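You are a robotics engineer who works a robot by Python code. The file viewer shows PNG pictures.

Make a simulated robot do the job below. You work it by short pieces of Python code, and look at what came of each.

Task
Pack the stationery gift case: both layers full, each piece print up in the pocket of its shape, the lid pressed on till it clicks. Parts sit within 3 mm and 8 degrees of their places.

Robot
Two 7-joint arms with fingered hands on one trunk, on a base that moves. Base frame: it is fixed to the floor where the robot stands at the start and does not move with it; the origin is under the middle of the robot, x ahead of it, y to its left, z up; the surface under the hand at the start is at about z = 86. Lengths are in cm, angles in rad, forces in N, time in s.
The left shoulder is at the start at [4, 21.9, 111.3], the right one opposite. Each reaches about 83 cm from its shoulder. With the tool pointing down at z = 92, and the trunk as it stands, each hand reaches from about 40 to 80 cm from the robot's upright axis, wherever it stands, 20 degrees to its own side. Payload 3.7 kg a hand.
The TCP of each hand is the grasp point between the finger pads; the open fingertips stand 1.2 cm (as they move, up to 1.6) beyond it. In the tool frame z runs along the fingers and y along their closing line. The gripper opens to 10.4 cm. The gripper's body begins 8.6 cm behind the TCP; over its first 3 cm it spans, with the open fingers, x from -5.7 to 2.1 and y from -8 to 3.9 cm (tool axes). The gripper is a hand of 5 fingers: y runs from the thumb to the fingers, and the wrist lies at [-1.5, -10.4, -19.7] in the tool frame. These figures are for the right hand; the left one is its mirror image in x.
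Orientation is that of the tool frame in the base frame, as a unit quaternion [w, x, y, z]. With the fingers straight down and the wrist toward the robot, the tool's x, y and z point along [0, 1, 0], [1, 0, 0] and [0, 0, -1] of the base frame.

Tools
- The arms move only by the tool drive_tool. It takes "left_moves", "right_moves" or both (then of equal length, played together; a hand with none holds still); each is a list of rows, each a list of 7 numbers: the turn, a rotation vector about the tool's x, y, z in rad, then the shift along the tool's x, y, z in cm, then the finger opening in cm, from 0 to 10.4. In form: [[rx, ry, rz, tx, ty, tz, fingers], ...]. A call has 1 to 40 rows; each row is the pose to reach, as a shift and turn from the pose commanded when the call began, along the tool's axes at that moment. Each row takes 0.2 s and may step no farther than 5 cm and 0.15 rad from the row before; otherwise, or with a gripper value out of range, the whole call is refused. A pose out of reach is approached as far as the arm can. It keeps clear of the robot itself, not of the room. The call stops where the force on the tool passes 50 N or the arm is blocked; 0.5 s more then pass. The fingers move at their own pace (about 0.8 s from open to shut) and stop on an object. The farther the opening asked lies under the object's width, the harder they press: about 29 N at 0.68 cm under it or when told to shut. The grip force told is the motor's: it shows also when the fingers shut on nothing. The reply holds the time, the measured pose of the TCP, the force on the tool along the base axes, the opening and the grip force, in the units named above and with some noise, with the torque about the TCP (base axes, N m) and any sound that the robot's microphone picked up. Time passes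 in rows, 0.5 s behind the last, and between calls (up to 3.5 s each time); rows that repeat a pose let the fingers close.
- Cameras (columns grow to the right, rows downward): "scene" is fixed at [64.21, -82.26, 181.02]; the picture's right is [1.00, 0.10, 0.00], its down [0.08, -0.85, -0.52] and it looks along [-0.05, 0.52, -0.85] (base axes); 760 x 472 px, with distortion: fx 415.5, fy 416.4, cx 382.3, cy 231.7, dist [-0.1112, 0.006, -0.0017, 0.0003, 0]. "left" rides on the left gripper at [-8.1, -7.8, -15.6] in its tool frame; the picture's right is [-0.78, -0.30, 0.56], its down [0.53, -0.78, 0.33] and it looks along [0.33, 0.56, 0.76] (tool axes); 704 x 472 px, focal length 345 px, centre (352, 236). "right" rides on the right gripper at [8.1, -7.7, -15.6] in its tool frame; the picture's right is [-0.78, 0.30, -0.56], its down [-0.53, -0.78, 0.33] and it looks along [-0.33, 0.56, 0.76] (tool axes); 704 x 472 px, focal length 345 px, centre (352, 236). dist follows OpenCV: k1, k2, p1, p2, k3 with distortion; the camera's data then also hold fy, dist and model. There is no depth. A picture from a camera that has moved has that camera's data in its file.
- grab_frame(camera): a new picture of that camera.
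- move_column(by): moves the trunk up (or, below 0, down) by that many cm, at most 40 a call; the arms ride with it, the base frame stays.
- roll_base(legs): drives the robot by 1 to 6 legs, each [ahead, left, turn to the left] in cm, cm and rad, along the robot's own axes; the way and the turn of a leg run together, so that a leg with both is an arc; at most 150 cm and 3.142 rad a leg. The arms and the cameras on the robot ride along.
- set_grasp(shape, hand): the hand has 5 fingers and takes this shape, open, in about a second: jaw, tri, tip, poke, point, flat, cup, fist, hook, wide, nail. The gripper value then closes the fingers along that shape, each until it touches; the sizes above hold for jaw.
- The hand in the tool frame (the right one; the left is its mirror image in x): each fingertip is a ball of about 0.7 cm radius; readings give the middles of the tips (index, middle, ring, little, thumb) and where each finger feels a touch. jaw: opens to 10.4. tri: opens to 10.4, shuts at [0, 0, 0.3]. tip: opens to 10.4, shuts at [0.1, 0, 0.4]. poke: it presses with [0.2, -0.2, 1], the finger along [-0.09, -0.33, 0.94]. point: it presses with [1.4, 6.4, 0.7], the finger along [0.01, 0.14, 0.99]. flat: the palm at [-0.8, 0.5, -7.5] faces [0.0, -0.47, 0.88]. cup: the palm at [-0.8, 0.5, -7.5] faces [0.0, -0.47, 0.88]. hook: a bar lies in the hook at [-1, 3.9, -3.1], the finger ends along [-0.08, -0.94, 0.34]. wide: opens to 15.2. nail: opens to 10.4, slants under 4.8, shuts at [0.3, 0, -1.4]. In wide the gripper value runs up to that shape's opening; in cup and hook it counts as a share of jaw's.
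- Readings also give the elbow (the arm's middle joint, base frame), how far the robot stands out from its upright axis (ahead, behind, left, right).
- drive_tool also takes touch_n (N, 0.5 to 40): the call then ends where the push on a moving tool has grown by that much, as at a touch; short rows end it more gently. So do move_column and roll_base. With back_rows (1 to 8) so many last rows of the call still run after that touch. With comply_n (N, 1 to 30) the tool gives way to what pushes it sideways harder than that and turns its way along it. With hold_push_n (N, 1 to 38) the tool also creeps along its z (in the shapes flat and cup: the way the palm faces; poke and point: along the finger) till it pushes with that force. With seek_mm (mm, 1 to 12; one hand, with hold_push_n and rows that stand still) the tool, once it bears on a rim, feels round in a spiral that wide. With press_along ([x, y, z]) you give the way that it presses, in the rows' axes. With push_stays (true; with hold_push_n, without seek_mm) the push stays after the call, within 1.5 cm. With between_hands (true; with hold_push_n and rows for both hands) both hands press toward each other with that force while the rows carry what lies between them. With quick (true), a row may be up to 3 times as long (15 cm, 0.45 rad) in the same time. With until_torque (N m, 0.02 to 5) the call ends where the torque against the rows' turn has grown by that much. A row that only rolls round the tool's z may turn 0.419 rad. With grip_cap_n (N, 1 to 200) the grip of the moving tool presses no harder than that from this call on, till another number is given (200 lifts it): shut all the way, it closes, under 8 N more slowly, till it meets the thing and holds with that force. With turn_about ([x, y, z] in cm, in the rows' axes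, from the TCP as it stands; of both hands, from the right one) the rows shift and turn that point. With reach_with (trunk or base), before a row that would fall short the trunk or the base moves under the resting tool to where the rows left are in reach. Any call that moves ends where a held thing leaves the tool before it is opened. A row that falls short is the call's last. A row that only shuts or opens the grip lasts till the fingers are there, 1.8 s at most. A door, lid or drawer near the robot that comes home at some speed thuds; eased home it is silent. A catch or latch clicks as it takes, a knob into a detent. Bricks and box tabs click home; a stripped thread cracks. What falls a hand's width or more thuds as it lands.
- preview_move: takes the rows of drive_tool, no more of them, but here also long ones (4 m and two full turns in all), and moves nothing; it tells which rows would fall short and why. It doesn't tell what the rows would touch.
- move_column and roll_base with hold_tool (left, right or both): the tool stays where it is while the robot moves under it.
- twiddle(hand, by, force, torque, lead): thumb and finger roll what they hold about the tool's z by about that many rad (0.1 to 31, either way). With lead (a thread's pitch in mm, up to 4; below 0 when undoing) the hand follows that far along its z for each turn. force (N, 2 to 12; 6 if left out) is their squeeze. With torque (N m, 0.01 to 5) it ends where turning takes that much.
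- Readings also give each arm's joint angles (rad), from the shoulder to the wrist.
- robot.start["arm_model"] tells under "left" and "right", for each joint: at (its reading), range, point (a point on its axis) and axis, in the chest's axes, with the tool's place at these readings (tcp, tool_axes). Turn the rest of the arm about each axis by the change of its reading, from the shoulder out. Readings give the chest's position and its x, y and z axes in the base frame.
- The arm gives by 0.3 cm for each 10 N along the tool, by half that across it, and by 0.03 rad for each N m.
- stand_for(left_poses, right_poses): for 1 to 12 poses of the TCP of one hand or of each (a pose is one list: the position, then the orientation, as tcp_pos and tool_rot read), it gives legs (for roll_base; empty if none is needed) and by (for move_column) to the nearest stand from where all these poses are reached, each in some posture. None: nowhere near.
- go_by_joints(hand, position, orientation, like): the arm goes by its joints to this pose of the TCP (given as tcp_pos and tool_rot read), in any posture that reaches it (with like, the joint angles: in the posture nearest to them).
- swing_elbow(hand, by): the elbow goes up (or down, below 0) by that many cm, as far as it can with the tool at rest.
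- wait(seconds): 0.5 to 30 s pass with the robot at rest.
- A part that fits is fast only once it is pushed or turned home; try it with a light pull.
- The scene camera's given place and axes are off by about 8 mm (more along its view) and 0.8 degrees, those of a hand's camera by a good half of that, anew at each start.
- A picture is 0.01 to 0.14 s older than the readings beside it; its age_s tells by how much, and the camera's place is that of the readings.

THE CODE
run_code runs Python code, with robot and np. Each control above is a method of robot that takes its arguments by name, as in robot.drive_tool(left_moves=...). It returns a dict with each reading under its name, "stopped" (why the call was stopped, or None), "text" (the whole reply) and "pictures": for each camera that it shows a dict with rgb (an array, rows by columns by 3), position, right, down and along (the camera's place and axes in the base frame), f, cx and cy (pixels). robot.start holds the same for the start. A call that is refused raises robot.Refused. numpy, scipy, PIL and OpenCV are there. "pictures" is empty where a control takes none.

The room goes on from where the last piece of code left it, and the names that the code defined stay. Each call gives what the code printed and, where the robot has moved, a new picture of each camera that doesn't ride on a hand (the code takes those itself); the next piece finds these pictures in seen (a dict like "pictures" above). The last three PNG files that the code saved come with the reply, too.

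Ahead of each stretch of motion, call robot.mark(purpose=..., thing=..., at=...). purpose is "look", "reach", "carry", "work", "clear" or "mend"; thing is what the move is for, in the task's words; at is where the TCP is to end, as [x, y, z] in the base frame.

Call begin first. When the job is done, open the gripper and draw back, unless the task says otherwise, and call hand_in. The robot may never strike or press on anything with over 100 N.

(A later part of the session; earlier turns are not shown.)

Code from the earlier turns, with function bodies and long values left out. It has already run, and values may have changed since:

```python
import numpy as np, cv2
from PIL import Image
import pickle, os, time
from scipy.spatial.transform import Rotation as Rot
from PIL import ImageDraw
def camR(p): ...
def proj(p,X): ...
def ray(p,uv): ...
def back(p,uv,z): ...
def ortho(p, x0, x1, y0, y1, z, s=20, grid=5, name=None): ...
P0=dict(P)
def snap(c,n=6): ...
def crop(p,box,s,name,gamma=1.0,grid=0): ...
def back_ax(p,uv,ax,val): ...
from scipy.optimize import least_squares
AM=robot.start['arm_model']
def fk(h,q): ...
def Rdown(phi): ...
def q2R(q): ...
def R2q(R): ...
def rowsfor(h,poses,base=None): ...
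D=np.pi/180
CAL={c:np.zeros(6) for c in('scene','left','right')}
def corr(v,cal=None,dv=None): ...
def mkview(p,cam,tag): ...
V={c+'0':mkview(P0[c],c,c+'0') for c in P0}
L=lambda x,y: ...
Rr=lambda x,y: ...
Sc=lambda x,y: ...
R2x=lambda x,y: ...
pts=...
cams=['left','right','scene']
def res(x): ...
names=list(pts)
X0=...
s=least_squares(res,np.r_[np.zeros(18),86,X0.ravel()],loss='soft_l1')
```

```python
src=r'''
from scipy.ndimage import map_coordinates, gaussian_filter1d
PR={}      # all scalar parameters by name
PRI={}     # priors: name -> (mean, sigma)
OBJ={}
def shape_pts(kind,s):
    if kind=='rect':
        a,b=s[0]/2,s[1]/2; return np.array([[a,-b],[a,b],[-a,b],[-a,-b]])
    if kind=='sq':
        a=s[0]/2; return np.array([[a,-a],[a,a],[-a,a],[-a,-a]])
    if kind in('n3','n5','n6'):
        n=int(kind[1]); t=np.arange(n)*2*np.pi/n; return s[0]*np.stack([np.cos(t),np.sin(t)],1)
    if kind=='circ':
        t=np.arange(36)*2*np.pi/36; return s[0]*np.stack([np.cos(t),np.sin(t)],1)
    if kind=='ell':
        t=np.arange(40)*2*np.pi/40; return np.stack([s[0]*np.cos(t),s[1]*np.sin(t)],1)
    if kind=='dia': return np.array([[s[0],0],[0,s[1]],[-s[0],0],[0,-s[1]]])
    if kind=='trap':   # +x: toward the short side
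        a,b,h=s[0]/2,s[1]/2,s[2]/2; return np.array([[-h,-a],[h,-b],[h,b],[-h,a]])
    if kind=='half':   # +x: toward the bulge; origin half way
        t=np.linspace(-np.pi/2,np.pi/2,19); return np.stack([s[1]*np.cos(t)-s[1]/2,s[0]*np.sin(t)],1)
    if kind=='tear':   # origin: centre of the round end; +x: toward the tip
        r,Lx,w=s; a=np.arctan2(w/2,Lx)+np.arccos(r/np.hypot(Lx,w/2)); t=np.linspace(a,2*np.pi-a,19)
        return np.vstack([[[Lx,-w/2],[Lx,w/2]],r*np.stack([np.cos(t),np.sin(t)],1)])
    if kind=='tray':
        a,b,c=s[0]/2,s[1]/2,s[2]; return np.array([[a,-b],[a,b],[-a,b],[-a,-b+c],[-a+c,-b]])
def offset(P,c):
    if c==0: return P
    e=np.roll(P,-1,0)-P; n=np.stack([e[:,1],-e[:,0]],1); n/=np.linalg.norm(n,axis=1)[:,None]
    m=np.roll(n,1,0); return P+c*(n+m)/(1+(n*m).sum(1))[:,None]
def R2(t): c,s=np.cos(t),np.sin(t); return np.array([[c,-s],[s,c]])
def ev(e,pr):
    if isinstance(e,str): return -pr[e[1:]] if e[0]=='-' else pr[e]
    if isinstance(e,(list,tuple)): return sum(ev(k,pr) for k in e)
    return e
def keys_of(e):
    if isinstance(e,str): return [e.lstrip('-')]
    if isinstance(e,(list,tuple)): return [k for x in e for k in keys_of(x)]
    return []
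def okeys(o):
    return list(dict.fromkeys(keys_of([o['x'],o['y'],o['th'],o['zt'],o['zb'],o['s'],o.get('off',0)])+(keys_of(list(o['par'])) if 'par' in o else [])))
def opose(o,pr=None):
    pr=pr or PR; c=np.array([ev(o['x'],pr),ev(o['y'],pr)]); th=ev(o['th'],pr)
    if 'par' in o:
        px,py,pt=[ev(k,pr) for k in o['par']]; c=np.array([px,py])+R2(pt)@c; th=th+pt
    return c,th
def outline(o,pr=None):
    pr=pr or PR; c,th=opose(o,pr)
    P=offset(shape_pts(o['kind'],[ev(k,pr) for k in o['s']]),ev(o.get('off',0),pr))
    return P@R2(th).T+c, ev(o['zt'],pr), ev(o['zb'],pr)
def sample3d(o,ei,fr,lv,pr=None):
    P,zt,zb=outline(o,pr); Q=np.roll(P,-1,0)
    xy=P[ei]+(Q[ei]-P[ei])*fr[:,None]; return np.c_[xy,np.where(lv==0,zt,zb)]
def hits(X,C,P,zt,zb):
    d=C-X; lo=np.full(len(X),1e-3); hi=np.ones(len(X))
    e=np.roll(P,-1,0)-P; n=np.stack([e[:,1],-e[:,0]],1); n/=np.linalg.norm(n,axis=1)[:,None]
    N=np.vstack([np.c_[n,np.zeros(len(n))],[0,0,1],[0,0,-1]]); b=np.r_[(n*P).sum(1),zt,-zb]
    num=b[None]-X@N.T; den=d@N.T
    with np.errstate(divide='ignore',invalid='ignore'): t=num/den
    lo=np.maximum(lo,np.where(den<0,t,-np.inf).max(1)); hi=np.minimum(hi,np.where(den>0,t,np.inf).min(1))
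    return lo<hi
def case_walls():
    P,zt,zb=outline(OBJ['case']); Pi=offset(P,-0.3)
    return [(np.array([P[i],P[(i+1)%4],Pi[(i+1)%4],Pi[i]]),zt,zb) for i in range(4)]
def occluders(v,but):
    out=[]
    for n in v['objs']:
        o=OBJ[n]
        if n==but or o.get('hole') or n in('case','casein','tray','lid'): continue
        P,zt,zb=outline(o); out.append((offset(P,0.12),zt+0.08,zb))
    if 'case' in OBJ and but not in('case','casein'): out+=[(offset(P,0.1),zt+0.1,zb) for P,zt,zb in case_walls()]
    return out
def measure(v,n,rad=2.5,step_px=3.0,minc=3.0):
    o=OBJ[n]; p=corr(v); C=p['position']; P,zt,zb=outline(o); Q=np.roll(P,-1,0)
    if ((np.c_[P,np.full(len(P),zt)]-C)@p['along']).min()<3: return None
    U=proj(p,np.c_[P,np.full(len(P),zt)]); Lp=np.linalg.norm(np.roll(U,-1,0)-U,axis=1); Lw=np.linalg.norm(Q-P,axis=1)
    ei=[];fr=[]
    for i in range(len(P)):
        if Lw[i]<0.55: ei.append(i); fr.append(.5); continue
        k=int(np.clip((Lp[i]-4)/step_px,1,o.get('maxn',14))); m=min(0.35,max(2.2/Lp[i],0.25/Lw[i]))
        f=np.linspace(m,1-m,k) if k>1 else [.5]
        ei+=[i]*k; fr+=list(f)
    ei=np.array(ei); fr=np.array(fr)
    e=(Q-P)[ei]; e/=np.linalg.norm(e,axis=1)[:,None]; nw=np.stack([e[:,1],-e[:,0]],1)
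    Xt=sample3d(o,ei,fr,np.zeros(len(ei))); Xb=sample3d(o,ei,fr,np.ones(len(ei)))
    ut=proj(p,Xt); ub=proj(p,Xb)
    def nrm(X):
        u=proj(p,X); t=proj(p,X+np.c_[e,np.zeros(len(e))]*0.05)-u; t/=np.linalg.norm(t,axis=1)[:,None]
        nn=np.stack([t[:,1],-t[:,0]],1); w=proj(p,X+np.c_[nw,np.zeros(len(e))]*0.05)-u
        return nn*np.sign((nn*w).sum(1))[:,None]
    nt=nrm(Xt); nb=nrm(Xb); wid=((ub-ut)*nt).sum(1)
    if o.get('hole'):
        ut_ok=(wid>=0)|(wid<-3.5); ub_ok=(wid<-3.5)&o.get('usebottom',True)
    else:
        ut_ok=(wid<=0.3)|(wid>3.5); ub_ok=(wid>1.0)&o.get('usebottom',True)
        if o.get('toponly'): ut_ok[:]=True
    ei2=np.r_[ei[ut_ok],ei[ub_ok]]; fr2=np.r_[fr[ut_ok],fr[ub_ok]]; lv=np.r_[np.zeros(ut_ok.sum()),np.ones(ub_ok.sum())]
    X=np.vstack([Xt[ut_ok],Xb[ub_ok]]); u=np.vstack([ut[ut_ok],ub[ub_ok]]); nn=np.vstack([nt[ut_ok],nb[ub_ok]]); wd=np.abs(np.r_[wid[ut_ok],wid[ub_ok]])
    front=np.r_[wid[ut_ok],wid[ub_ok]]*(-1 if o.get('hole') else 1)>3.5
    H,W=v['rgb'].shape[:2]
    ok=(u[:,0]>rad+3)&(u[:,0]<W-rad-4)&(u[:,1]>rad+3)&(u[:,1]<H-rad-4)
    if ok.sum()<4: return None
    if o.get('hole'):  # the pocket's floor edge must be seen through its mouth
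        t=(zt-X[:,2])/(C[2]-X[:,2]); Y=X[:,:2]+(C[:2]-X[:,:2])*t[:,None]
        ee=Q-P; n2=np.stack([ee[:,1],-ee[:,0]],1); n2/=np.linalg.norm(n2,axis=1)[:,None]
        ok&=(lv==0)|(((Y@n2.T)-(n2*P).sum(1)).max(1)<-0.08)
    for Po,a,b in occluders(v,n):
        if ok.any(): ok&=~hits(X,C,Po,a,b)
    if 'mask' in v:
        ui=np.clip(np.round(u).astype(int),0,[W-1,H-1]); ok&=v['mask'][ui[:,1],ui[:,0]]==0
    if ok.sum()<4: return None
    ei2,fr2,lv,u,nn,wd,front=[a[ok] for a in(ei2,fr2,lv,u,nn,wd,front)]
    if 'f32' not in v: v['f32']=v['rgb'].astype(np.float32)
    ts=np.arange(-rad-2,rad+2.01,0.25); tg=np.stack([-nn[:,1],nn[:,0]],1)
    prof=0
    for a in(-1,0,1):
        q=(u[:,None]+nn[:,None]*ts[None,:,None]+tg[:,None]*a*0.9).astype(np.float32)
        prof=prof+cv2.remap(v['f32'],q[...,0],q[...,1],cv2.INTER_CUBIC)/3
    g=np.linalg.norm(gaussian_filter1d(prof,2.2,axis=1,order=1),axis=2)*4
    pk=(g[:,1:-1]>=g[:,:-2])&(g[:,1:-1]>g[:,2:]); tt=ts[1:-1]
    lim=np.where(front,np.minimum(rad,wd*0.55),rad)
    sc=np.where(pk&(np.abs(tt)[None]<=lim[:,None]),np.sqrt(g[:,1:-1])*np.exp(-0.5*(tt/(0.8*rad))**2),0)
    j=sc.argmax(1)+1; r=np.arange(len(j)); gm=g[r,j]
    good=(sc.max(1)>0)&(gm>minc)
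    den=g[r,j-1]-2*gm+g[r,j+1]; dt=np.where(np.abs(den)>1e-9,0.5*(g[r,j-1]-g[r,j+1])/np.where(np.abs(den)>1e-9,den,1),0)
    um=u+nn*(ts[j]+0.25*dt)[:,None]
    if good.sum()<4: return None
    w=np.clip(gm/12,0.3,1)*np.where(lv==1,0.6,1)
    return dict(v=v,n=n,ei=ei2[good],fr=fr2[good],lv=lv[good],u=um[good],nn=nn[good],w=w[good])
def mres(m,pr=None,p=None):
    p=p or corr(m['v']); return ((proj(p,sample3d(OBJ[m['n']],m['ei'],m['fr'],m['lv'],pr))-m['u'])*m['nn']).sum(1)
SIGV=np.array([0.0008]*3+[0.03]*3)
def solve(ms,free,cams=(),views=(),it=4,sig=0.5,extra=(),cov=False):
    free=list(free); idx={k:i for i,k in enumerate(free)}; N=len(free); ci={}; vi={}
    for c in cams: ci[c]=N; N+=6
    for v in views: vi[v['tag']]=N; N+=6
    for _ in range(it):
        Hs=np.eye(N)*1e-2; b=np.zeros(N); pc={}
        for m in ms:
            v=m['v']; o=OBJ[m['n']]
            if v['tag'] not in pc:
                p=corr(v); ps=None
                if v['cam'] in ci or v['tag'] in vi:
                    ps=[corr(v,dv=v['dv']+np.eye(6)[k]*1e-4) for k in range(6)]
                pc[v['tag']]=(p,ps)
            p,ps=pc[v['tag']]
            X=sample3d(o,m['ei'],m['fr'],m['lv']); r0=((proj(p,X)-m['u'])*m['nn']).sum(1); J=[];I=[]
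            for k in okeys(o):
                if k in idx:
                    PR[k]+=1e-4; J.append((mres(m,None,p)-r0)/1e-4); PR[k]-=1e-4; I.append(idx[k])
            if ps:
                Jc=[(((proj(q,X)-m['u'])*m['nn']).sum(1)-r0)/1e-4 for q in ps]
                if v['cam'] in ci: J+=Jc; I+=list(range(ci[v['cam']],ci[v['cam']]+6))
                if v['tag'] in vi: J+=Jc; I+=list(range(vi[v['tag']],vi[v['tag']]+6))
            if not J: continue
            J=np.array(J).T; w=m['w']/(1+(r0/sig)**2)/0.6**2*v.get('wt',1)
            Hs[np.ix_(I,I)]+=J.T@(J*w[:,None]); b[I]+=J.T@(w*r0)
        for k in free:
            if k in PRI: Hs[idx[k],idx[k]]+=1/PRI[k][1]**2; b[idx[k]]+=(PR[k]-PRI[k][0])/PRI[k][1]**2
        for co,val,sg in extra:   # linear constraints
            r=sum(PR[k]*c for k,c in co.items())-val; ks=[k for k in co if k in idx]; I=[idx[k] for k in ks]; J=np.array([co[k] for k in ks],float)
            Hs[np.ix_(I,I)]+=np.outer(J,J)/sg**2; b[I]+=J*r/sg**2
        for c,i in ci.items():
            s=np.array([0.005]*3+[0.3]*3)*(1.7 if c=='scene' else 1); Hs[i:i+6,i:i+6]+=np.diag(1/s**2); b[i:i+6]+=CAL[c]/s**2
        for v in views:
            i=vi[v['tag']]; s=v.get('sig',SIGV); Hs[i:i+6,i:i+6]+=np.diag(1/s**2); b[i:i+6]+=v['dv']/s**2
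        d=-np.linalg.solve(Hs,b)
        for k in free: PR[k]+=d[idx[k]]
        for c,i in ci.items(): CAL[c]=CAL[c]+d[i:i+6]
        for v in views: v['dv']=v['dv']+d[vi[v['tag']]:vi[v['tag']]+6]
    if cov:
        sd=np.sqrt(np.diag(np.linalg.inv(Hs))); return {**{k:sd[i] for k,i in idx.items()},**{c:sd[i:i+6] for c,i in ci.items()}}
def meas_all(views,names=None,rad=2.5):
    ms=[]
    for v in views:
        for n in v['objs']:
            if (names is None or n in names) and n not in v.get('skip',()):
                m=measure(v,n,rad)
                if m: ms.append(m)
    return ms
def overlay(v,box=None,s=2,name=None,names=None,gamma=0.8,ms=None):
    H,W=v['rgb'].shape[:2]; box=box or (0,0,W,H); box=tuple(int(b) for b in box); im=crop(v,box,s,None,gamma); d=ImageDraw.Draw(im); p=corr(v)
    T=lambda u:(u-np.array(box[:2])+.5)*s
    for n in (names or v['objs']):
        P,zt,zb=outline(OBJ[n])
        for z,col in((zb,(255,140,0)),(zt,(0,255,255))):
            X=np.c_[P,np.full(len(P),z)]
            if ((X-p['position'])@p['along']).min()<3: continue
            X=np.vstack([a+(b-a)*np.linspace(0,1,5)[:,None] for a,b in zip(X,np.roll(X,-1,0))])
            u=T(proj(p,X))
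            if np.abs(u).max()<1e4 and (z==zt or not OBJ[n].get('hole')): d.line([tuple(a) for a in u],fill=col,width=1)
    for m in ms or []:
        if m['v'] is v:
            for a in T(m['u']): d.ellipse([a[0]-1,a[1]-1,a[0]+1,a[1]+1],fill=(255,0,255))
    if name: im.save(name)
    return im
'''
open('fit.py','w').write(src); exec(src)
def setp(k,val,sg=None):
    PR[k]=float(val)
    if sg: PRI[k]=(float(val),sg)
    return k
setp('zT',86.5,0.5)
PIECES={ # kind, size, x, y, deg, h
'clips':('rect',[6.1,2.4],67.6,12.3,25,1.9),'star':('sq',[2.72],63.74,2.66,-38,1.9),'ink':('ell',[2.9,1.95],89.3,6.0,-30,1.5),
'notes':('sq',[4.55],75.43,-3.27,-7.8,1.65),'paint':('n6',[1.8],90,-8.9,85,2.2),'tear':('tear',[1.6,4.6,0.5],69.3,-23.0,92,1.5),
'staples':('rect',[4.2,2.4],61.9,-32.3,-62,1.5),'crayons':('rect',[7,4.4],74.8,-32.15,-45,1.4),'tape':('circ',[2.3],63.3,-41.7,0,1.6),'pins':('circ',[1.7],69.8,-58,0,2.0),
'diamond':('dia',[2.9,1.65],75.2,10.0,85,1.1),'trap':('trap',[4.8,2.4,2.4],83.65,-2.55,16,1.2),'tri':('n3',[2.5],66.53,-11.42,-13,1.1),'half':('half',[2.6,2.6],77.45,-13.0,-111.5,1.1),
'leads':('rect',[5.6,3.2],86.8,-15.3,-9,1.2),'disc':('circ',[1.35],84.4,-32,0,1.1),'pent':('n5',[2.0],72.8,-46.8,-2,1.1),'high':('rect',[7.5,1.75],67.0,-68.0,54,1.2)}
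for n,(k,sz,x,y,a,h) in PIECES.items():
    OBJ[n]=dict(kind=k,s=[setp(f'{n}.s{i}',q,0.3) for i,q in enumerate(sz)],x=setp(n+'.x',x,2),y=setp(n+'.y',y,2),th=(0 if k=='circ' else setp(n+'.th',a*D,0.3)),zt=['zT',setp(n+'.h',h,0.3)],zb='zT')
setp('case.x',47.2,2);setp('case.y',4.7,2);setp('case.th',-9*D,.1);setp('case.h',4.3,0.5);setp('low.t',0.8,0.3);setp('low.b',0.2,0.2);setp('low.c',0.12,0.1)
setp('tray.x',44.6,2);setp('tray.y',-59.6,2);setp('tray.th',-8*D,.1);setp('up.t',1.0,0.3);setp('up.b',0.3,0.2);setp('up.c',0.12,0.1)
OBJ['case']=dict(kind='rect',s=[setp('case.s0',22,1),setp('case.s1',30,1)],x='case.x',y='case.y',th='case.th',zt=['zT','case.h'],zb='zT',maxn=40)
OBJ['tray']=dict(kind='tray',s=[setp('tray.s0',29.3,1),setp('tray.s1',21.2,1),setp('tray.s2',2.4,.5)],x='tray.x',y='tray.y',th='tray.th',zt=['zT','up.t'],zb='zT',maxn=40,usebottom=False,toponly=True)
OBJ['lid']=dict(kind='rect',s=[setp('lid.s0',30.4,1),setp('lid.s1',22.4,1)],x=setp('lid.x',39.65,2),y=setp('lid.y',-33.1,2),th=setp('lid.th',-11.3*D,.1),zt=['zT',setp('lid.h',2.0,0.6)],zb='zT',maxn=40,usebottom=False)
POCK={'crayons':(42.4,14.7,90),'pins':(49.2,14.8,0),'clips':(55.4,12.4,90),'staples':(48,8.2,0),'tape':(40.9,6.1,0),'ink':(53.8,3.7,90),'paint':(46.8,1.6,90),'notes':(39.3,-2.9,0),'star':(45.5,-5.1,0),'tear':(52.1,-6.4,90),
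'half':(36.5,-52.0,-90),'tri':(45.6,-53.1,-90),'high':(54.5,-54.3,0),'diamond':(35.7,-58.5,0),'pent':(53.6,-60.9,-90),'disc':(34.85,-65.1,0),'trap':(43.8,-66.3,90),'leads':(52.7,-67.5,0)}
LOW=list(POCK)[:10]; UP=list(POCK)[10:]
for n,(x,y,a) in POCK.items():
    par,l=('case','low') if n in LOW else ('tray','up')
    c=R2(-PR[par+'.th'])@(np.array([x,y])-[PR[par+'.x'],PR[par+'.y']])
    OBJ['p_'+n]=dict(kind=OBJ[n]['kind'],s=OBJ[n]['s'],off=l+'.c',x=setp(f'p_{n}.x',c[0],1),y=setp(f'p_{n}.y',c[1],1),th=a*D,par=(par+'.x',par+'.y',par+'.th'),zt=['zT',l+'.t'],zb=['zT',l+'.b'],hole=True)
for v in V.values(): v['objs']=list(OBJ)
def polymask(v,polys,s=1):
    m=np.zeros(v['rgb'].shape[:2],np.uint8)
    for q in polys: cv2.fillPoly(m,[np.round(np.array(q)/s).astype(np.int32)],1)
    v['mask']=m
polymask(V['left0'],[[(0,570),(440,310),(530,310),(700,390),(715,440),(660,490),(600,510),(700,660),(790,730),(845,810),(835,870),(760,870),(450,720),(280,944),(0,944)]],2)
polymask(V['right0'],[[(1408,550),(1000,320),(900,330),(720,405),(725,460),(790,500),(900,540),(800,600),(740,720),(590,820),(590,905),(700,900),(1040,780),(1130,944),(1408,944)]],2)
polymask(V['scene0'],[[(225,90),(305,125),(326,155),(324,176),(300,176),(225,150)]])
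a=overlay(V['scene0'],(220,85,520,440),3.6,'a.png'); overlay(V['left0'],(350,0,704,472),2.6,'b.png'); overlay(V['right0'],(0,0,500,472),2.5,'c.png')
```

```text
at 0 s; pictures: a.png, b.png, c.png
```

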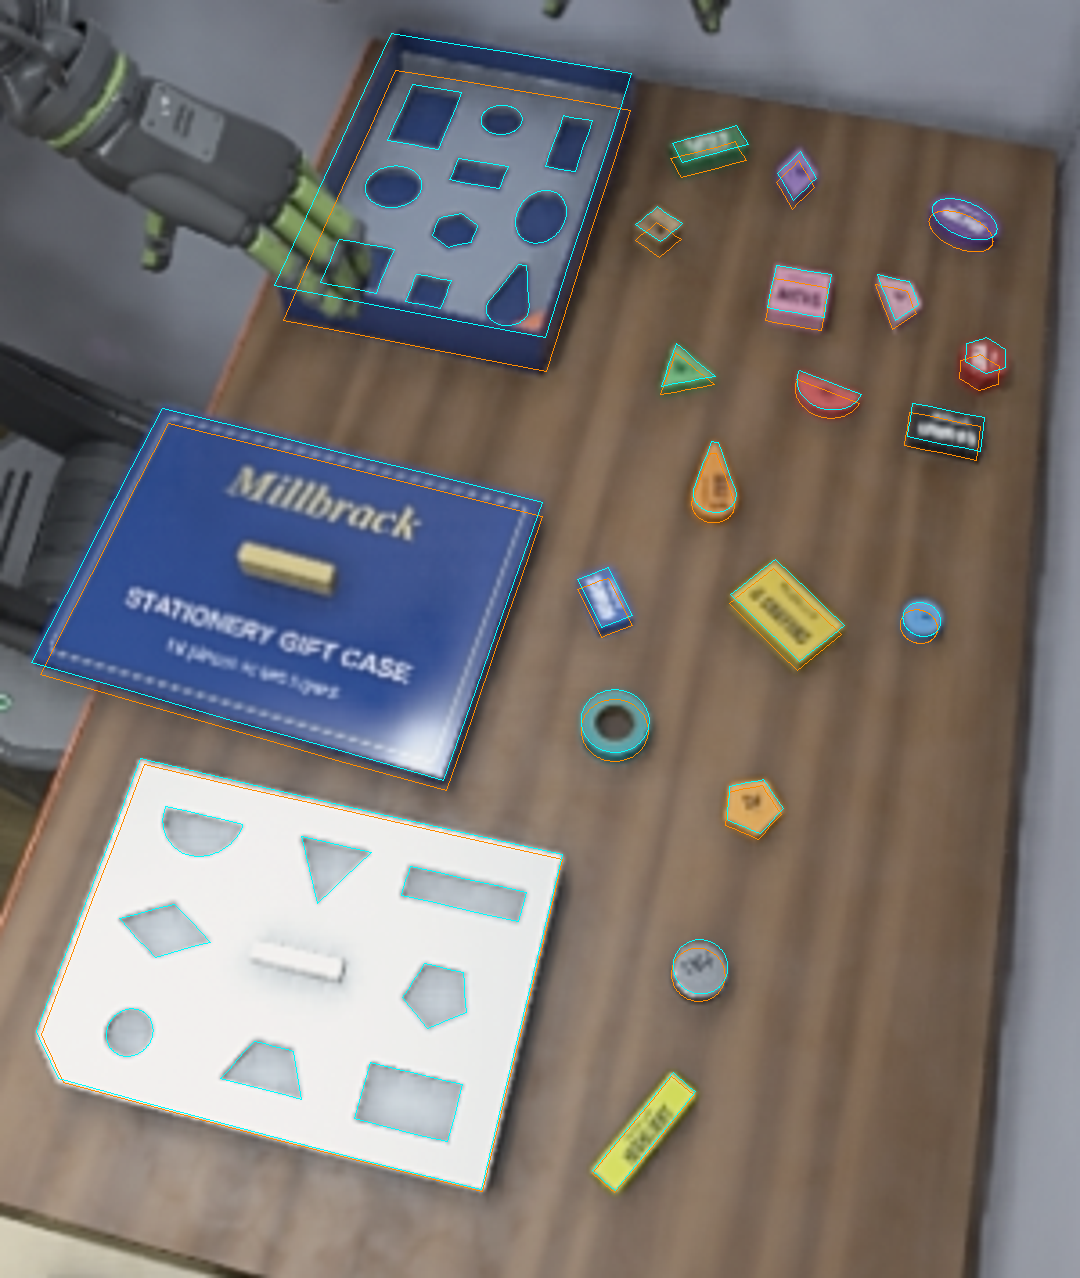

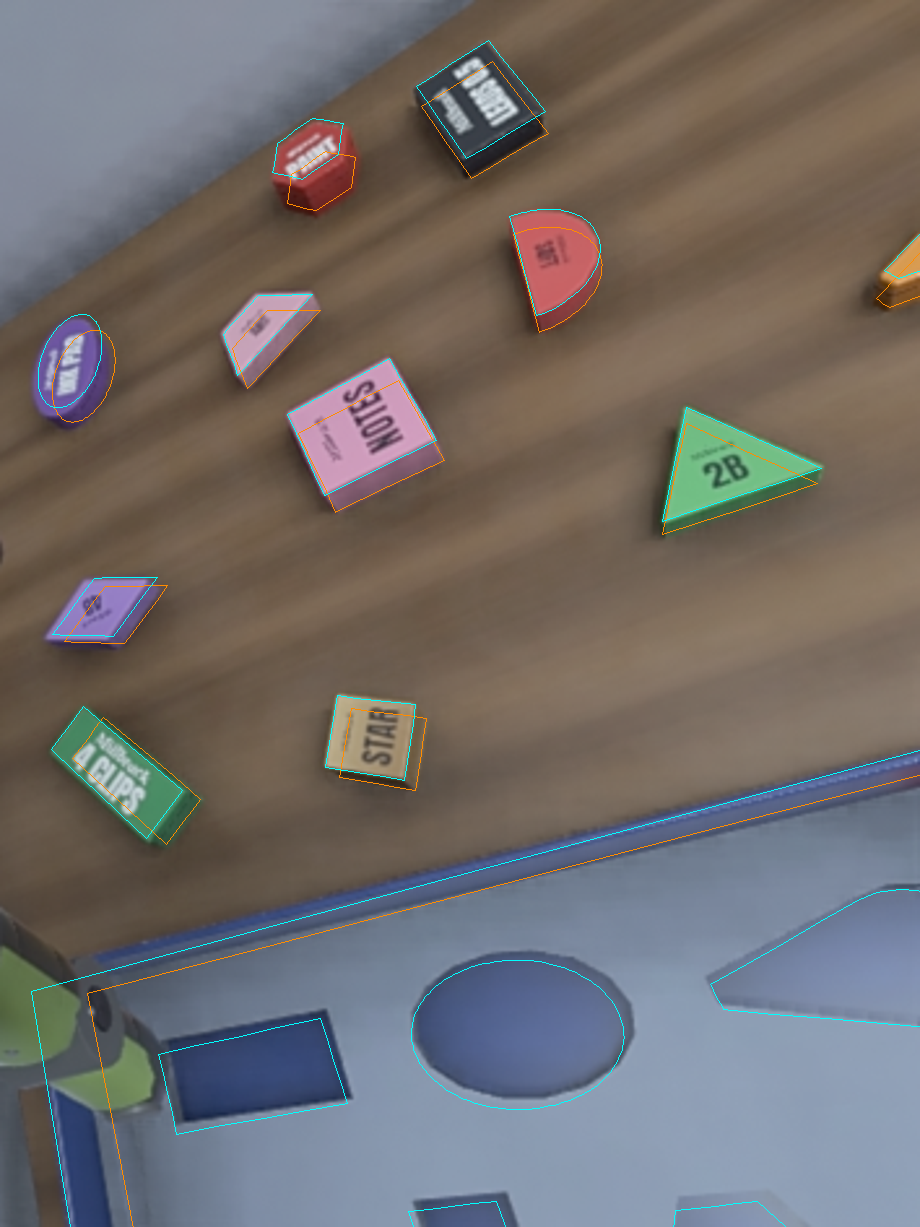

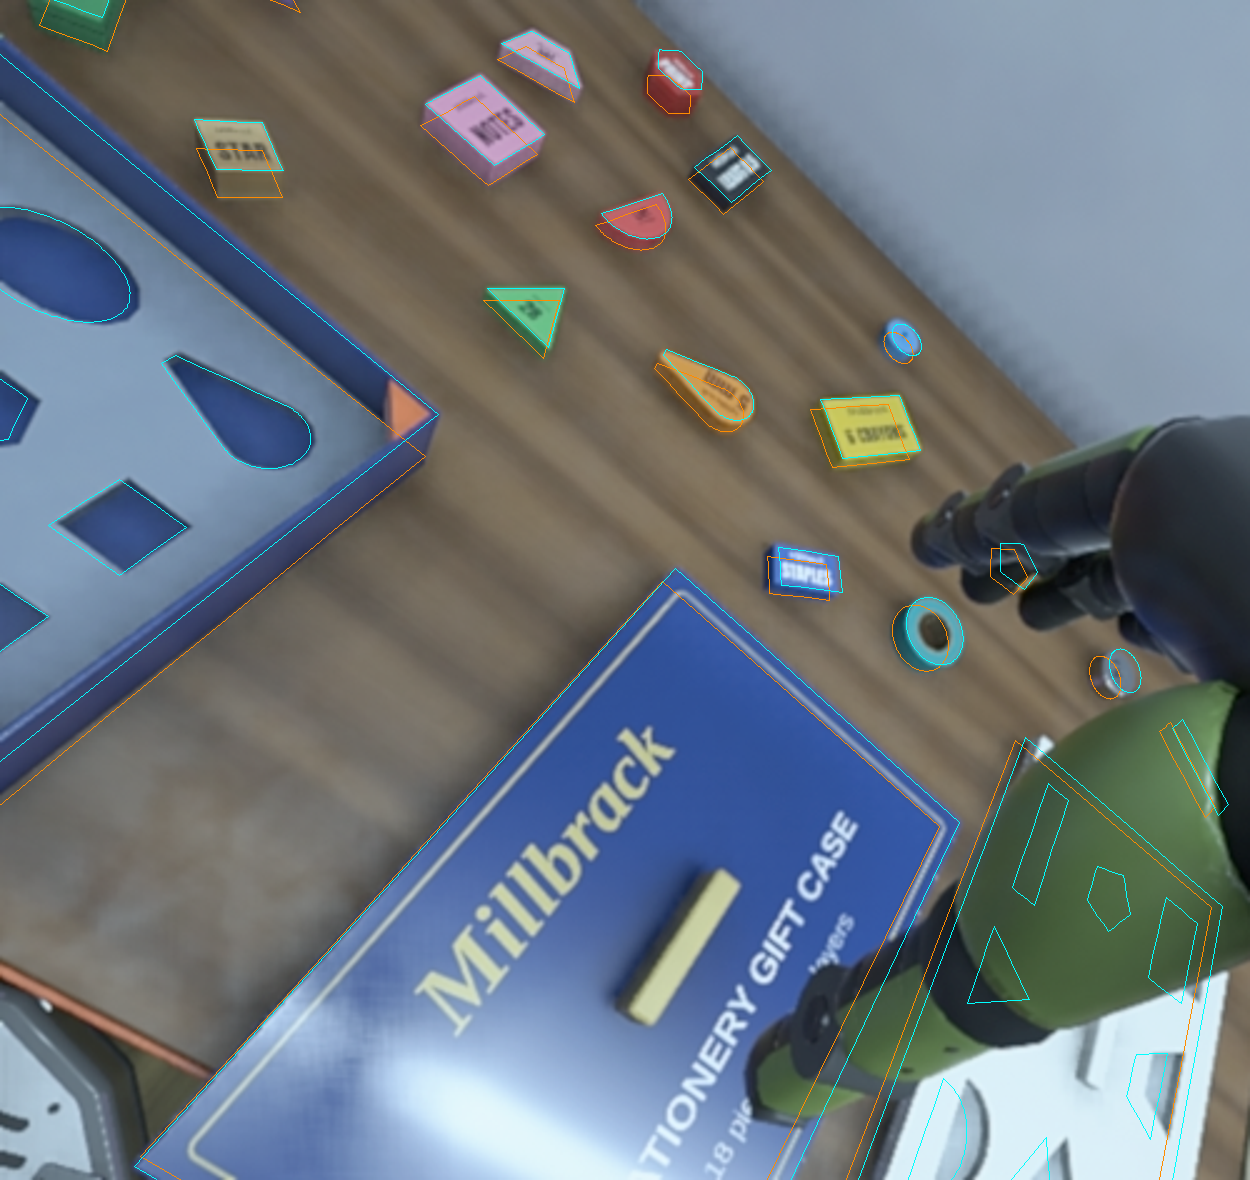

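```python
# lift the tray along the scene camera's rays
def lift_tray(dz):
    C=corr(V['scene0'])['position']; z=PR['zT']+PR['up.t']; k=(C[2]-z-dz)/(C[2]-z)
    PR['tray.x']=C[0]+(PR['tray.x']-C[0])*k; PR['tray.y']=C[1]+(PR['tray.y']-C[1])*k
    for q in ['tray.s0','tray.s1']+[f'p_{n}.{a}' for n in UP for a in 'xy']: PR[q]*=k
    PR['up.t']+=dz; PR['up.b']+=dz
lift_tray(1.3); PRI['up.t']=(2.3,0.6); PRI['up.b']=(1.7,0.6)
PR['case.x']+=0.35; PR['case.y']+=0.1; PR['case.s0']=21.8; PR['case.s1']=29.6
for n in LOW: PR[f'p_{n}.x']-=0.25; PR[f'p_{n}.y']-=0.25
VS=list(V.values())
EX=[({'up.t':1,'up.b':-1},0.6,0.15),({'low.t':1,'low.b':-1},0.6,0.15)]
for rad in(5,4,3,2.5,2):
    ms=meas_all(VS,rad=rad); sd=solve(ms,PR.keys(),cams=CAL.keys(),it=3,sig=rad/4,extra=EX,cov=True)
    print(rad,np.median(np.abs(np.concatenate([mres(m) for m in ms]))))
def report(keys=None):
    for n in PIECES: print(n,' '.join('%s=%.2f'%(k.split('.')[1],PR[k]/(D if k.endswith('th') else 1)) for k in PR if k.startswith(n+'.')))
    print(' '.join('%s=%.2f'%(k,PR[k]/(D if k.endswith('th') else 1)) for k in PR if k.split('.')[0] not in PIECES))
    for c in CAL: print(c,CAL[c].round(4))
report(); print({k:np.round(sd[k],3) for k in('zT','left','right','scene','case.x','low.t','up.t')})
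overlay(V['left0'],(350,0,704,472),2.6,'b.png',ms=ms); overlay(V['right0'],(0,0,500,472),2.5,'c.png',ms=ms)
```

```text
5 0.16124301948407774
4 0.1330879588497743
3 0.11428030802366834
2.5 0.10077385221636183
2 0.0997885703638317
clips s0=6.34 s1=2.39 x=67.56 y=12.49 th=26.07 h=1.78
star s0=2.76 x=63.75 y=2.68 th=-37.91 h=2.04
ink s0=3.09 s1=1.98 x=89.49 y=6.52 th=-28.91 h=1.40
notes s0=4.58 x=75.51 y=-3.23 th=-7.68 h=1.80
paint s0=1.75 x=89.77 y=-8.73 th=81.98 h=2.55
tear s0=1.70 s1=4.79 s2=0.60 x=69.35 y=-23.01 th=92.62 h=1.39
staples s0=3.90 s1=2.32 x=62.02 y=-32.43 th=-65.14 h=1.32
crayons s0=7.09 s1=3.83 x=75.12 y=-32.00 th=-44.13 h=1.48
tape s0=2.33 x=63.30 y=-41.73 h=1.65
pins s0=1.58 x=69.83 y=-57.85 h=1.45
diamond s0=2.82 s1=1.78 x=75.36 y=10.40 th=84.06 h=1.22
trap s0=4.98 s1=2.39 s2=2.61 x=83.89 y=-2.48 th=17.05 h=1.22
tri s0=2.56 x=66.53 y=-11.39 th=-11.86 h=1.20
half s0=2.57 s1=2.57 x=77.53 y=-12.89 th=-111.08 h=1.17
leads s0=5.56 s1=3.00 x=87.06 y=-15.33 th=-9.33 h=1.15
disc s0=1.39 x=84.57 y=-31.64 h=1.17
pent s0=2.04 x=72.81 y=-46.52 th=-0.14 h=0.99
high s0=7.50 s1=1.76 x=66.90 y=-67.86 th=53.97 h=1.20
zT=86.63 case.x=47.57 case.y=4.42 case.th=-10.62 case.h=5.31 low.t=1.07 low.b=0.29 low.c=0.05 tray.x=44.94 tray.y=-59.96 tray.th=-7.76 up.t=2.52 up.b=1.79 up.c=0.06 case.s0=21.33 case.s1=29.47 tray.s0=28.96 tray.s1=20.99 tray.s2=2.33 lid.s0=30.18 lid.s1=22.41 lid.x=39.96 lid.y=-33.38 lid.th=-11.53 lid.h=1.92 p_crayons.x=-6.39 p_crayons.y=9.18 p_pins.x=-0.04 p_pins.y=10.09 p_clips.x=6.59 p_clips.y=9.04 p_staples.x=0.19 p_staples.y=3.35 p_tape.x=-6.70 p_tape.y=0.34 p_ink.x=6.46 p_ink.y=0.21 p_paint.x=0.18 p_paint.y=-3.27 p_notes.x=-6.61 p_notes.y=-8.77 p_star.x=-0.14 p_star.y=-9.87 p_tear.x=6.48 p_tear.y=-9.88 p_half.x=-8.93 p_half.y=6.39 p_tri.x=0.05 p_tri.y=6.60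 p_high.x=8.94 p_high.y=6.45 p_diamond.x=-8.86 p_diamond.y=0.00 p_pent.x=8.95 p_pent.y=-0.07 p_disc.x=-8.88 p_disc.y=-6.57 p_trap.x=-0.04 p_trap.y=-6.45 p_leads.x=8.95 p_leads.y=-6.79
scene [-0.008   0.0136  0.0101 -0.1825 -0.3127 -0.4737]
left [ 0.0034 -0.0077 -0.0117 -0.0984  0.2408 -0.3383]
right [-0.0093 -0.0018  0.0016 -0.061  -0.0489  0.6034]
{'zT': np.float64(0.257), 'left': array([0.003, 0.002, 0.003, 0.199, 0.197, 0.195]), 'right': array([0.002, 0.002, 0.002, 0.195, 0.192, 0.191]), 'scene': array([0.002, 0.003, 0.003, 0.311, 0.293, 0.389]), 'case.x': np.float64(0.204), 'low.t': np.float64(0.054), 'up.t': np.float64(0.082)}
at 0 s; pictures: b.png, c.png
```

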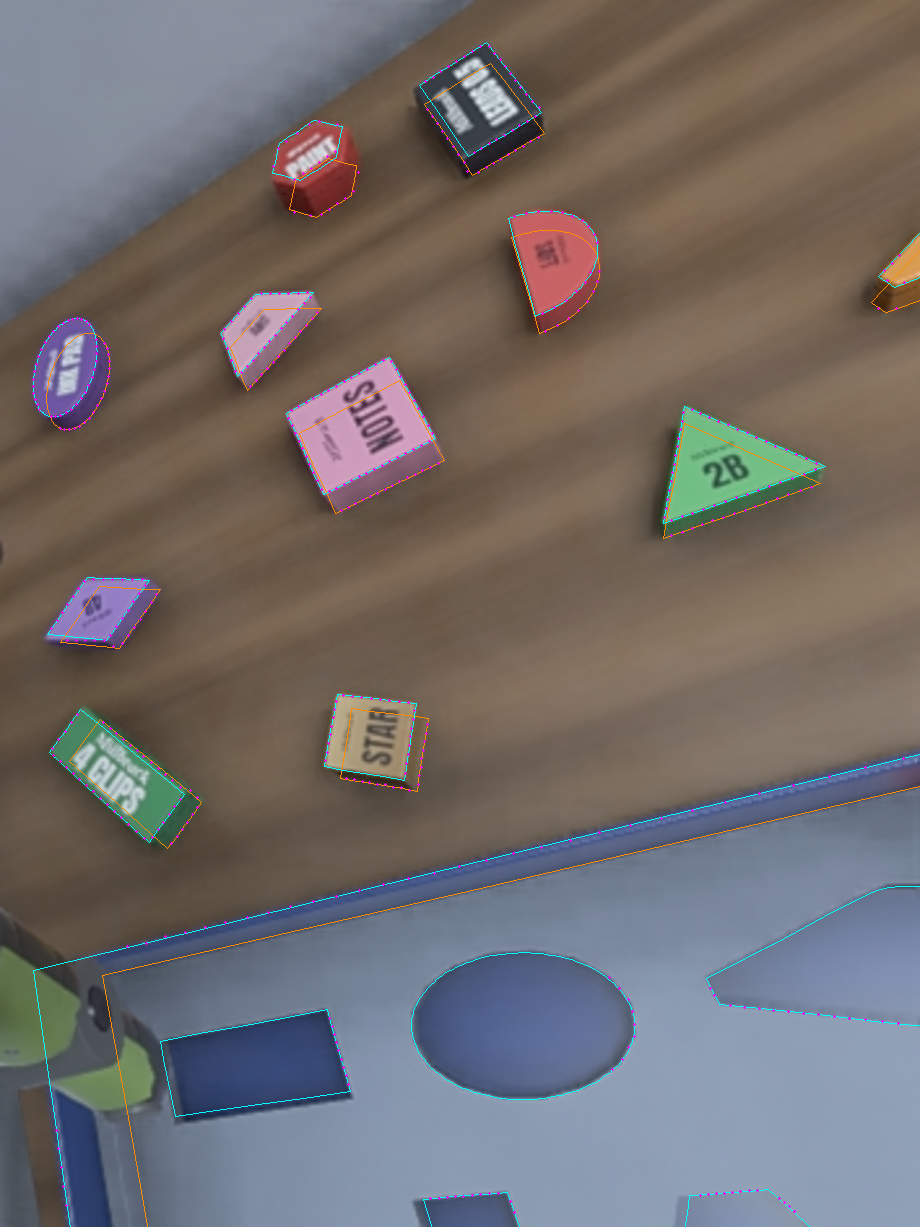

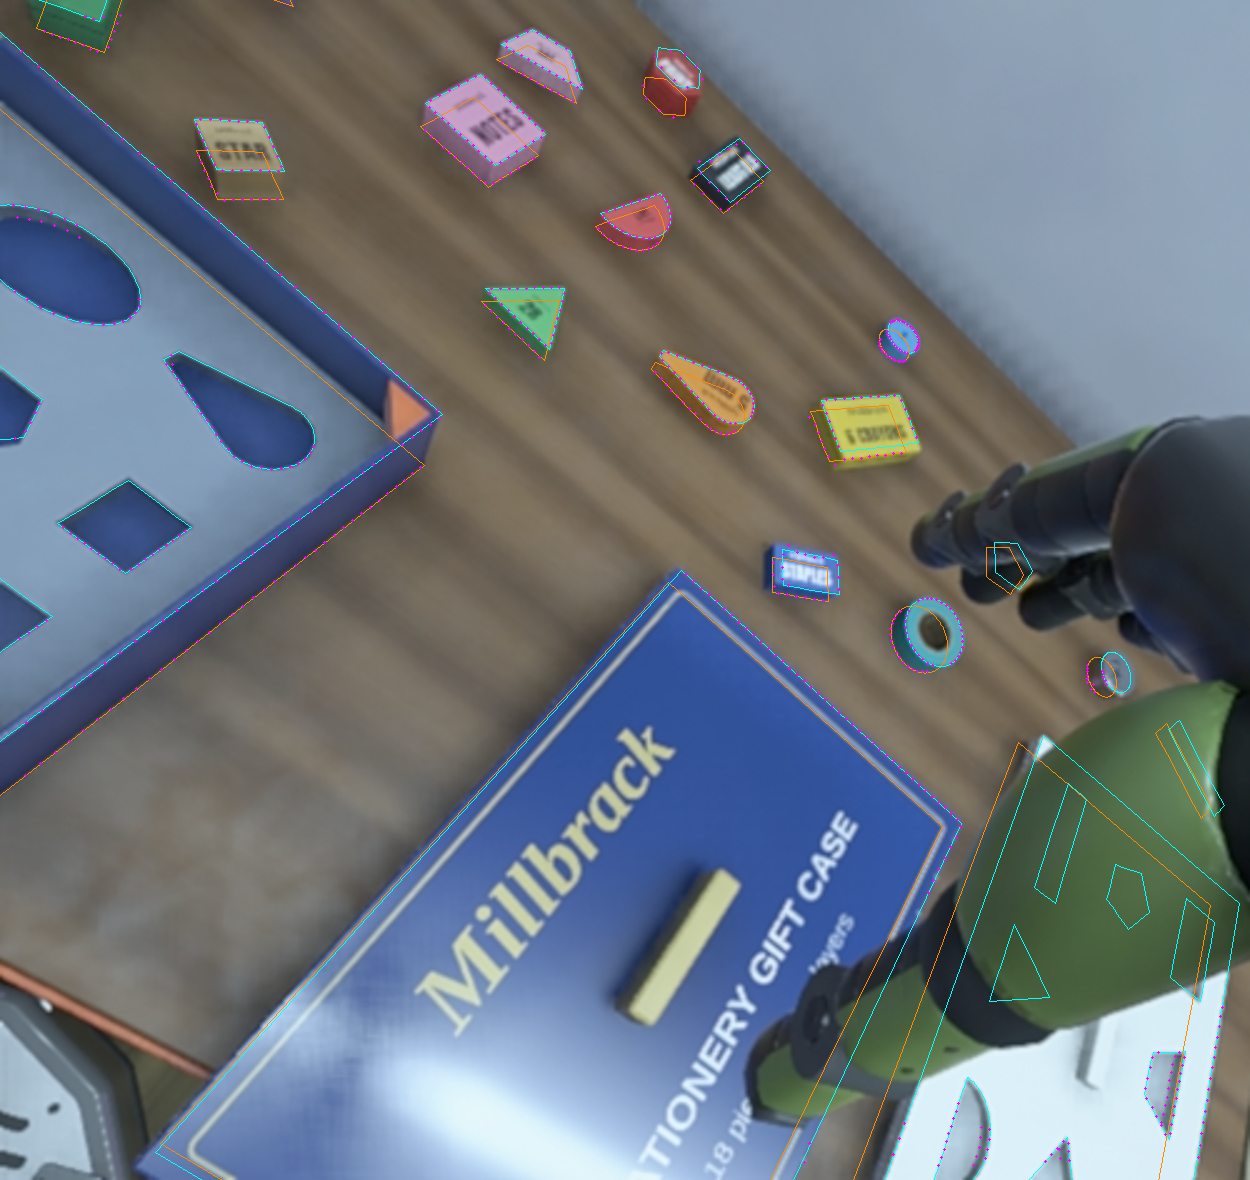

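```python
def plane_view(v,O,a,b,r0,r1,s=40,name=None,gamma=0.7,grid=1):
    p=corr(v); us=r0[0]+(np.arange(int((r0[1]-r0[0])*s))+.5)/s; vs=r1[0]+(np.arange(int((r1[1]-r1[0])*s))+.5)/s
    U,W=np.meshgrid(us,vs); X=np.array(O)+U[...,None]*np.array(a)+W[...,None]*np.array(b); uv=proj(p,X).astype(np.float32)
    im=cv2.remap(p['rgb'],uv[...,0],uv[...,1],cv2.INTER_CUBIC); im=Image.fromarray((255*(im/255.)**gamma).astype(np.uint8)); d=ImageDraw.Draw(im)
    for x in np.arange(np.ceil(r0[0]),r0[1],grid):
        d.text(((x-r0[0])*s+2,2),'%g'%x,fill=(255,255,0))
        for y in np.arange(np.ceil(r1[0]),r1[1],grid):
            u,w=(x-r0[0])*s,(y-r1[0])*s; d.line([u-2,w,u+2,w],fill=(255,0,0)); d.line([u,w-2,u,w+2],fill=(255,0,0))
    for y in np.arange(np.ceil(r1[0]),r1[1],grid): d.text((2,(y-r1[0])*s+2),'%g'%y,fill=(255,255,0))
    if name: im.save(name)
    return im
O=np.array(robot.start['left_tcp_pos'])
a=plane_view(V['scene0'],O+[0,-0.3,0],[1,0,0],[0,0,-1],(-10,9),(-13,3),36)
b=plane_view(V['left0'],O+[0,-0.3,0],[1,0,0],[0,0,-1],(-10,9),(-13,3),36)
def tile(ims,name,cols=None):
    cols=cols or len(ims); w=max(i.width for i in ims); h=max(i.height for i in ims); rows=-(-len(ims)//cols)
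    T=Image.new('RGB',(w*cols,h*rows))
    for k,i in enumerate(ims): T.paste(i,(w*(k%cols),h*(k//cols)))
    T.save(name)
tile([a,b],'a.png')
```

```text
at 0 s; pictures: a.png
```

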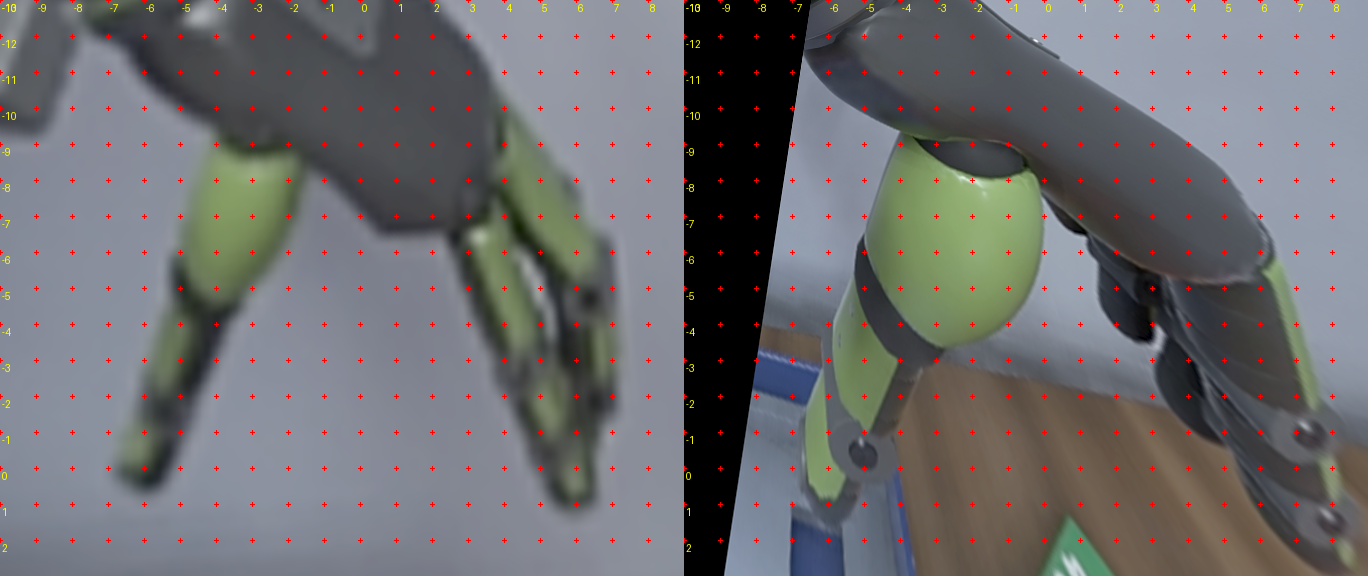

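```python
def Rz(a): c,s=np.cos(a),np.sin(a); return np.array([[c,-s,0],[s,c,0],[0,0,1]])
LO={h:np.array(AM[h]['range'])[:,0] for h in AM}; HI={h:np.array(AM[h]['range'])[:,1] for h in AM}
def rod(a,t):
    K=np.array([[0,-a[2],a[1]],[a[2],0,-a[0]],[-a[1],a[0],0]]); return np.eye(3)+np.sin(t)*K+(1-np.cos(t))*K@K
AX={h:np.array(AM[h]['axis'])/np.linalg.norm(AM[h]['axis'],axis=1)[:,None] for h in AM}; PT={h:np.array(AM[h]['point']) for h in AM}
def fkj(h,q):
    m=AM[h]; R=np.eye(3); t=np.zeros(3); pts=[]; ax=[]
    for i in range(7):
        a=AX[h][i]; p=PT[h][i]; pts.append(R@p+t); ax.append(R@a)
        Ri=rod(a,q[i]-m['at'][i]); t=R@(p-Ri@p)+t; R=R@Ri
    return R@np.array(m['tcp'])+t, R@np.array(m['tool_axes']).T, np.array(pts), np.array(ax)
def swivel(pts,h='left'):
    S,E,W=pts[1],pts[3],pts[5]; u=(W-S)/np.linalg.norm(W-S); dn=np.array([0,0,-1.]); dn-=u*(dn@u); dn/=np.linalg.norm(dn); out=np.cross(u,dn)*(1 if h=='left' else -1)
    return np.arctan2((E-S)@out,(E-S)@dn)
def ik_sw(h,p,R,sw,q0):
    def f(q):
        t,Rt,pts,_=fkj(h,q); return np.r_[t-p,20*Rot.from_matrix(Rt@R.T).as_rotvec(),10*(swivel(pts,h)-sw)]
    s=least_squares(f,np.clip(q0,LO[h]+1e-3,HI[h]-1e-3),bounds=(LO[h],HI[h]),max_nfev=40,xtol=1e-5,ftol=1e-5); return s.x,np.linalg.norm(s.fun)
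def to_chest(stand,p,R):
    bx,by,hd,cz=stand; return Rz(-hd)@(np.array(p)-[bx,by,cz]), Rz(-hd)@R
def sweep(stand,p,phi,h='left',sws=(0,20,40,60,80,100,120)):
    pc,Rc=to_chest(stand,p,Rdown(phi*D)); out=[]; q=np.array([0.9,0.2,-0.3,1.4,0.1,-1.5,0.3])
    for sw in sws:
        q1,e=ik_sw(h,pc,Rc,sw*D,q)
        if e>0.15: q1,e=ik_sw(h,pc,Rc,sw*D,np.array([0.9,0.8,-0.8,1.4,0.5,-1.2,0.]))
        if e<0.15:
            q=q1; pts=fkj(h,q)[2]; E=Rz(stand[2])@pts[3]+[stand[0],stand[1],stand[3]]; out.append((sw,np.minimum(q-LO[h],HI[h]-q).min(),E,q))
    return out
def pk(n): return opose(OBJ['p_'+n])[0]
def pc_(n): return opose(OBJ[n])[0]
plan=[('star',-38,-10.6),('clips',-64,-10.6),('notes',-7.7,79.4),('notes',-7.7,-100.6),('tear',2.6,-10.6),('crayons',46,-10.6),('crayons',-44,79.4),('staples',-65,-10.6),('tape',-30,-55),('pins',-35,-10.6),('paint',-8,-10.6),('ink',61,-10.6),('ink',-29,79.4),('ink',-29,-100.6)]
def show(stand,plan):
    print('stand',stand,'shoulder',(Rz(stand[2])@[4,21.9,0]+[stand[0],stand[1],0]).round(1))
    for n,a,b in plan:
        s=n+': '
        for p,ph in((pc_(n),a),(pk(n),b)):
            o=sweep(stand,[*p,88.5],ph)
            s+=' | %4.0f '%ph+(('sw %d..%d best %.2f E0 %s'%(o[0][0],o[-1][0],max(k[1] for k in o),o[0][2].round(0))) if o else 'NO')
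        print(s)
t=time.time()
show((2,-32,-15*D,119),plan); show((12,-28,-25*D,119),plan[-5:]); print(time.time()-t)
```

```text
stand (2, -32, -0.2617993877991494, 119) shoulder [ 11.5 -11.9   0. ]
star:  |  -38 sw 0..120 best 1.06 E0 [32. -2. 97.] |  -11 sw 0..120 best 0.20 E0 [ 16. -10.  88.]
clips:  |  -64 NO |  -11 sw 0..120 best 0.87 E0 [26. -0. 93.]
notes:  |   -8 sw 0..120 best 0.91 E0 [ 37.  -6. 102.] |   79 sw 100..100 best 0.10 E0 [ 30.  14. 117.]
notes:  |   -8 sw 0..120 best 0.91 E0 [ 37.  -6. 102.] | -101 sw 40..120 best 0.59 E0 [16.  9. 96.]
tear:  |    3 sw 0..120 best 0.83 E0 [ 33. -16.  96.] |  -11 sw 0..100 best 0.41 E0 [21. -9. 89.]
crayons:  |   46 NO |  -11 sw 0..120 best 0.54 E0 [19. -1. 90.]
crayons:  |  -44 sw 0..120 best 0.56 E0 [ 40. -18. 106.] |   79 sw 0..120 best 0.43 E0 [20. -6. 89.]
staples:  |  -65 sw 0..120 best 1.08 E0 [ 33. -16.  96.] |  -11 sw 0..120 best 0.53 E0 [21. -4. 90.]
tape:  |  -30 sw 0..120 best 0.80 E0 [ 31. -22.  97.] |  -55 sw 20..120 best 0.57 E0 [15.  4. 92.]
pins:  |  -35 NO |  -11 sw 0..120 best 0.71 E0 [23.  0. 92.]
paint:  |   -8 NO |  -11 sw 0..120 best 0.35 E0 [19. -7. 88.]
ink:  |   61 NO |  -11 sw 0..120 best 0.62 E0 [24. -5. 91.]
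ink:  |  -29 NO |   79 sw 0..120 best 0.31 E0 [ 27. -10.  91.]
ink:  |  -29 NO | -101 sw 40..120 best 0.60 E0 [ 29.   9. 102.]
stand (12, -28, -0.4363323129985824, 119) shoulder [24.9 -9.8  0. ]
pins:  |  -35 sw 0..120 best 0.45 E0 [ 43. -29. 102.] |  -11 sw 20..120 best 0.37 E0 [22.  3. 90.]
paint:  |   -8 sw 0..120 best 0.92 E0 [ 51.  -8. 101.] |  -11 NO
ink:  |   61 sw 0..120 best 0.51 E0 [ 54.  -6. 107.] |  -11 sw 0..120 best 0.17 E0 [28. -7. 88.]
ink:  |  -29 NO |   79 sw 100..120 best 0.19 E0 [ 39.  19. 117.]
ink:  |  -29 NO | -101 sw 60..120 best 0.54 E0 [ 29.  17. 102.]
27.043197870254517
at 0 s; pictures: none, as the robot has not moved
```

```python
def track(h,stand,poses,sws,q):
    out=[]
    for (p,ph),sw in zip(poses,sws):
        pc,Rc=to_chest(stand,p,Rdown(ph*D)); q,e=ik_sw(h,pc,Rc,sw*D,q); out.append((q,e))
    return out
for cz in (115,122):
  for dist in (35,45):
    for sw in (20,60,100):
        st=(0,0,0,cz); p=[4+dist*np.cos(.4),22+dist*np.sin(.4),91]
        q0,e=ik_sw('left',*to_chest(st,p,Rdown(0)),sw*D,np.array([0.9,0.8,-0.8,1.4,0.5,-1.2,0.]))
        lim=[]
        for sg in(1,-1):
            q=q0; last=None
            for ph in range(0,260,10):
                q,e=ik_sw('left',*to_chest(st,p,Rdown(sg*ph*D)),sw*D,q)
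                if e>0.15: break
                last=sg*ph-23
            lim.append(last)
        print(cz,dist,sw,lim,q0.round(2))
```

```text
115 35 20 [-3, -73] [ 0.1   0.45  0.47  2.36  0.64 -1.92  0.02]
115 35 60 [17, -143] [-0.24  1.02  0.37  2.36  0.91 -1.44  0.49]
115 35 100 [17, -113] [ 0.9   1.7  -1.13  2.36  0.96 -0.9   0.92]
115 45 20 [27, -83] [ 0.33  0.52  0.32  1.99  0.59 -1.77 -0.05]
115 45 60 [37, -133] [ 0.21  1.07 -0.01  1.99  0.95 -1.35  0.38]
115 45 100 [107, -193] [ 2.17  1.44 -2.36  1.98  1.14 -0.82  0.71]
122 35 20 [37, -83] [-0.07  0.32  0.46  2.29  0.53 -1.68 -0.11]
122 35 60 [37, -153] [-0.33  0.9   0.27  2.29  0.73 -1.28  0.42]
122 35 100 [-23, -63] [ 2.13  1.66 -2.57  2.29  0.69 -0.84  0.99]
122 45 20 [47, -103] [ 0.19  0.44  0.34  1.92  0.53 -1.58 -0.14]
122 45 60 [47, -143] [ 0.08  0.98 -0.03  1.92  0.82 -1.21  0.33]
122 45 100 [117, -203] [ 1.21  1.43 -1.56  1.92  0.94 -0.74  0.78]
at 0 s; pictures: none, as the robot has not moved
```

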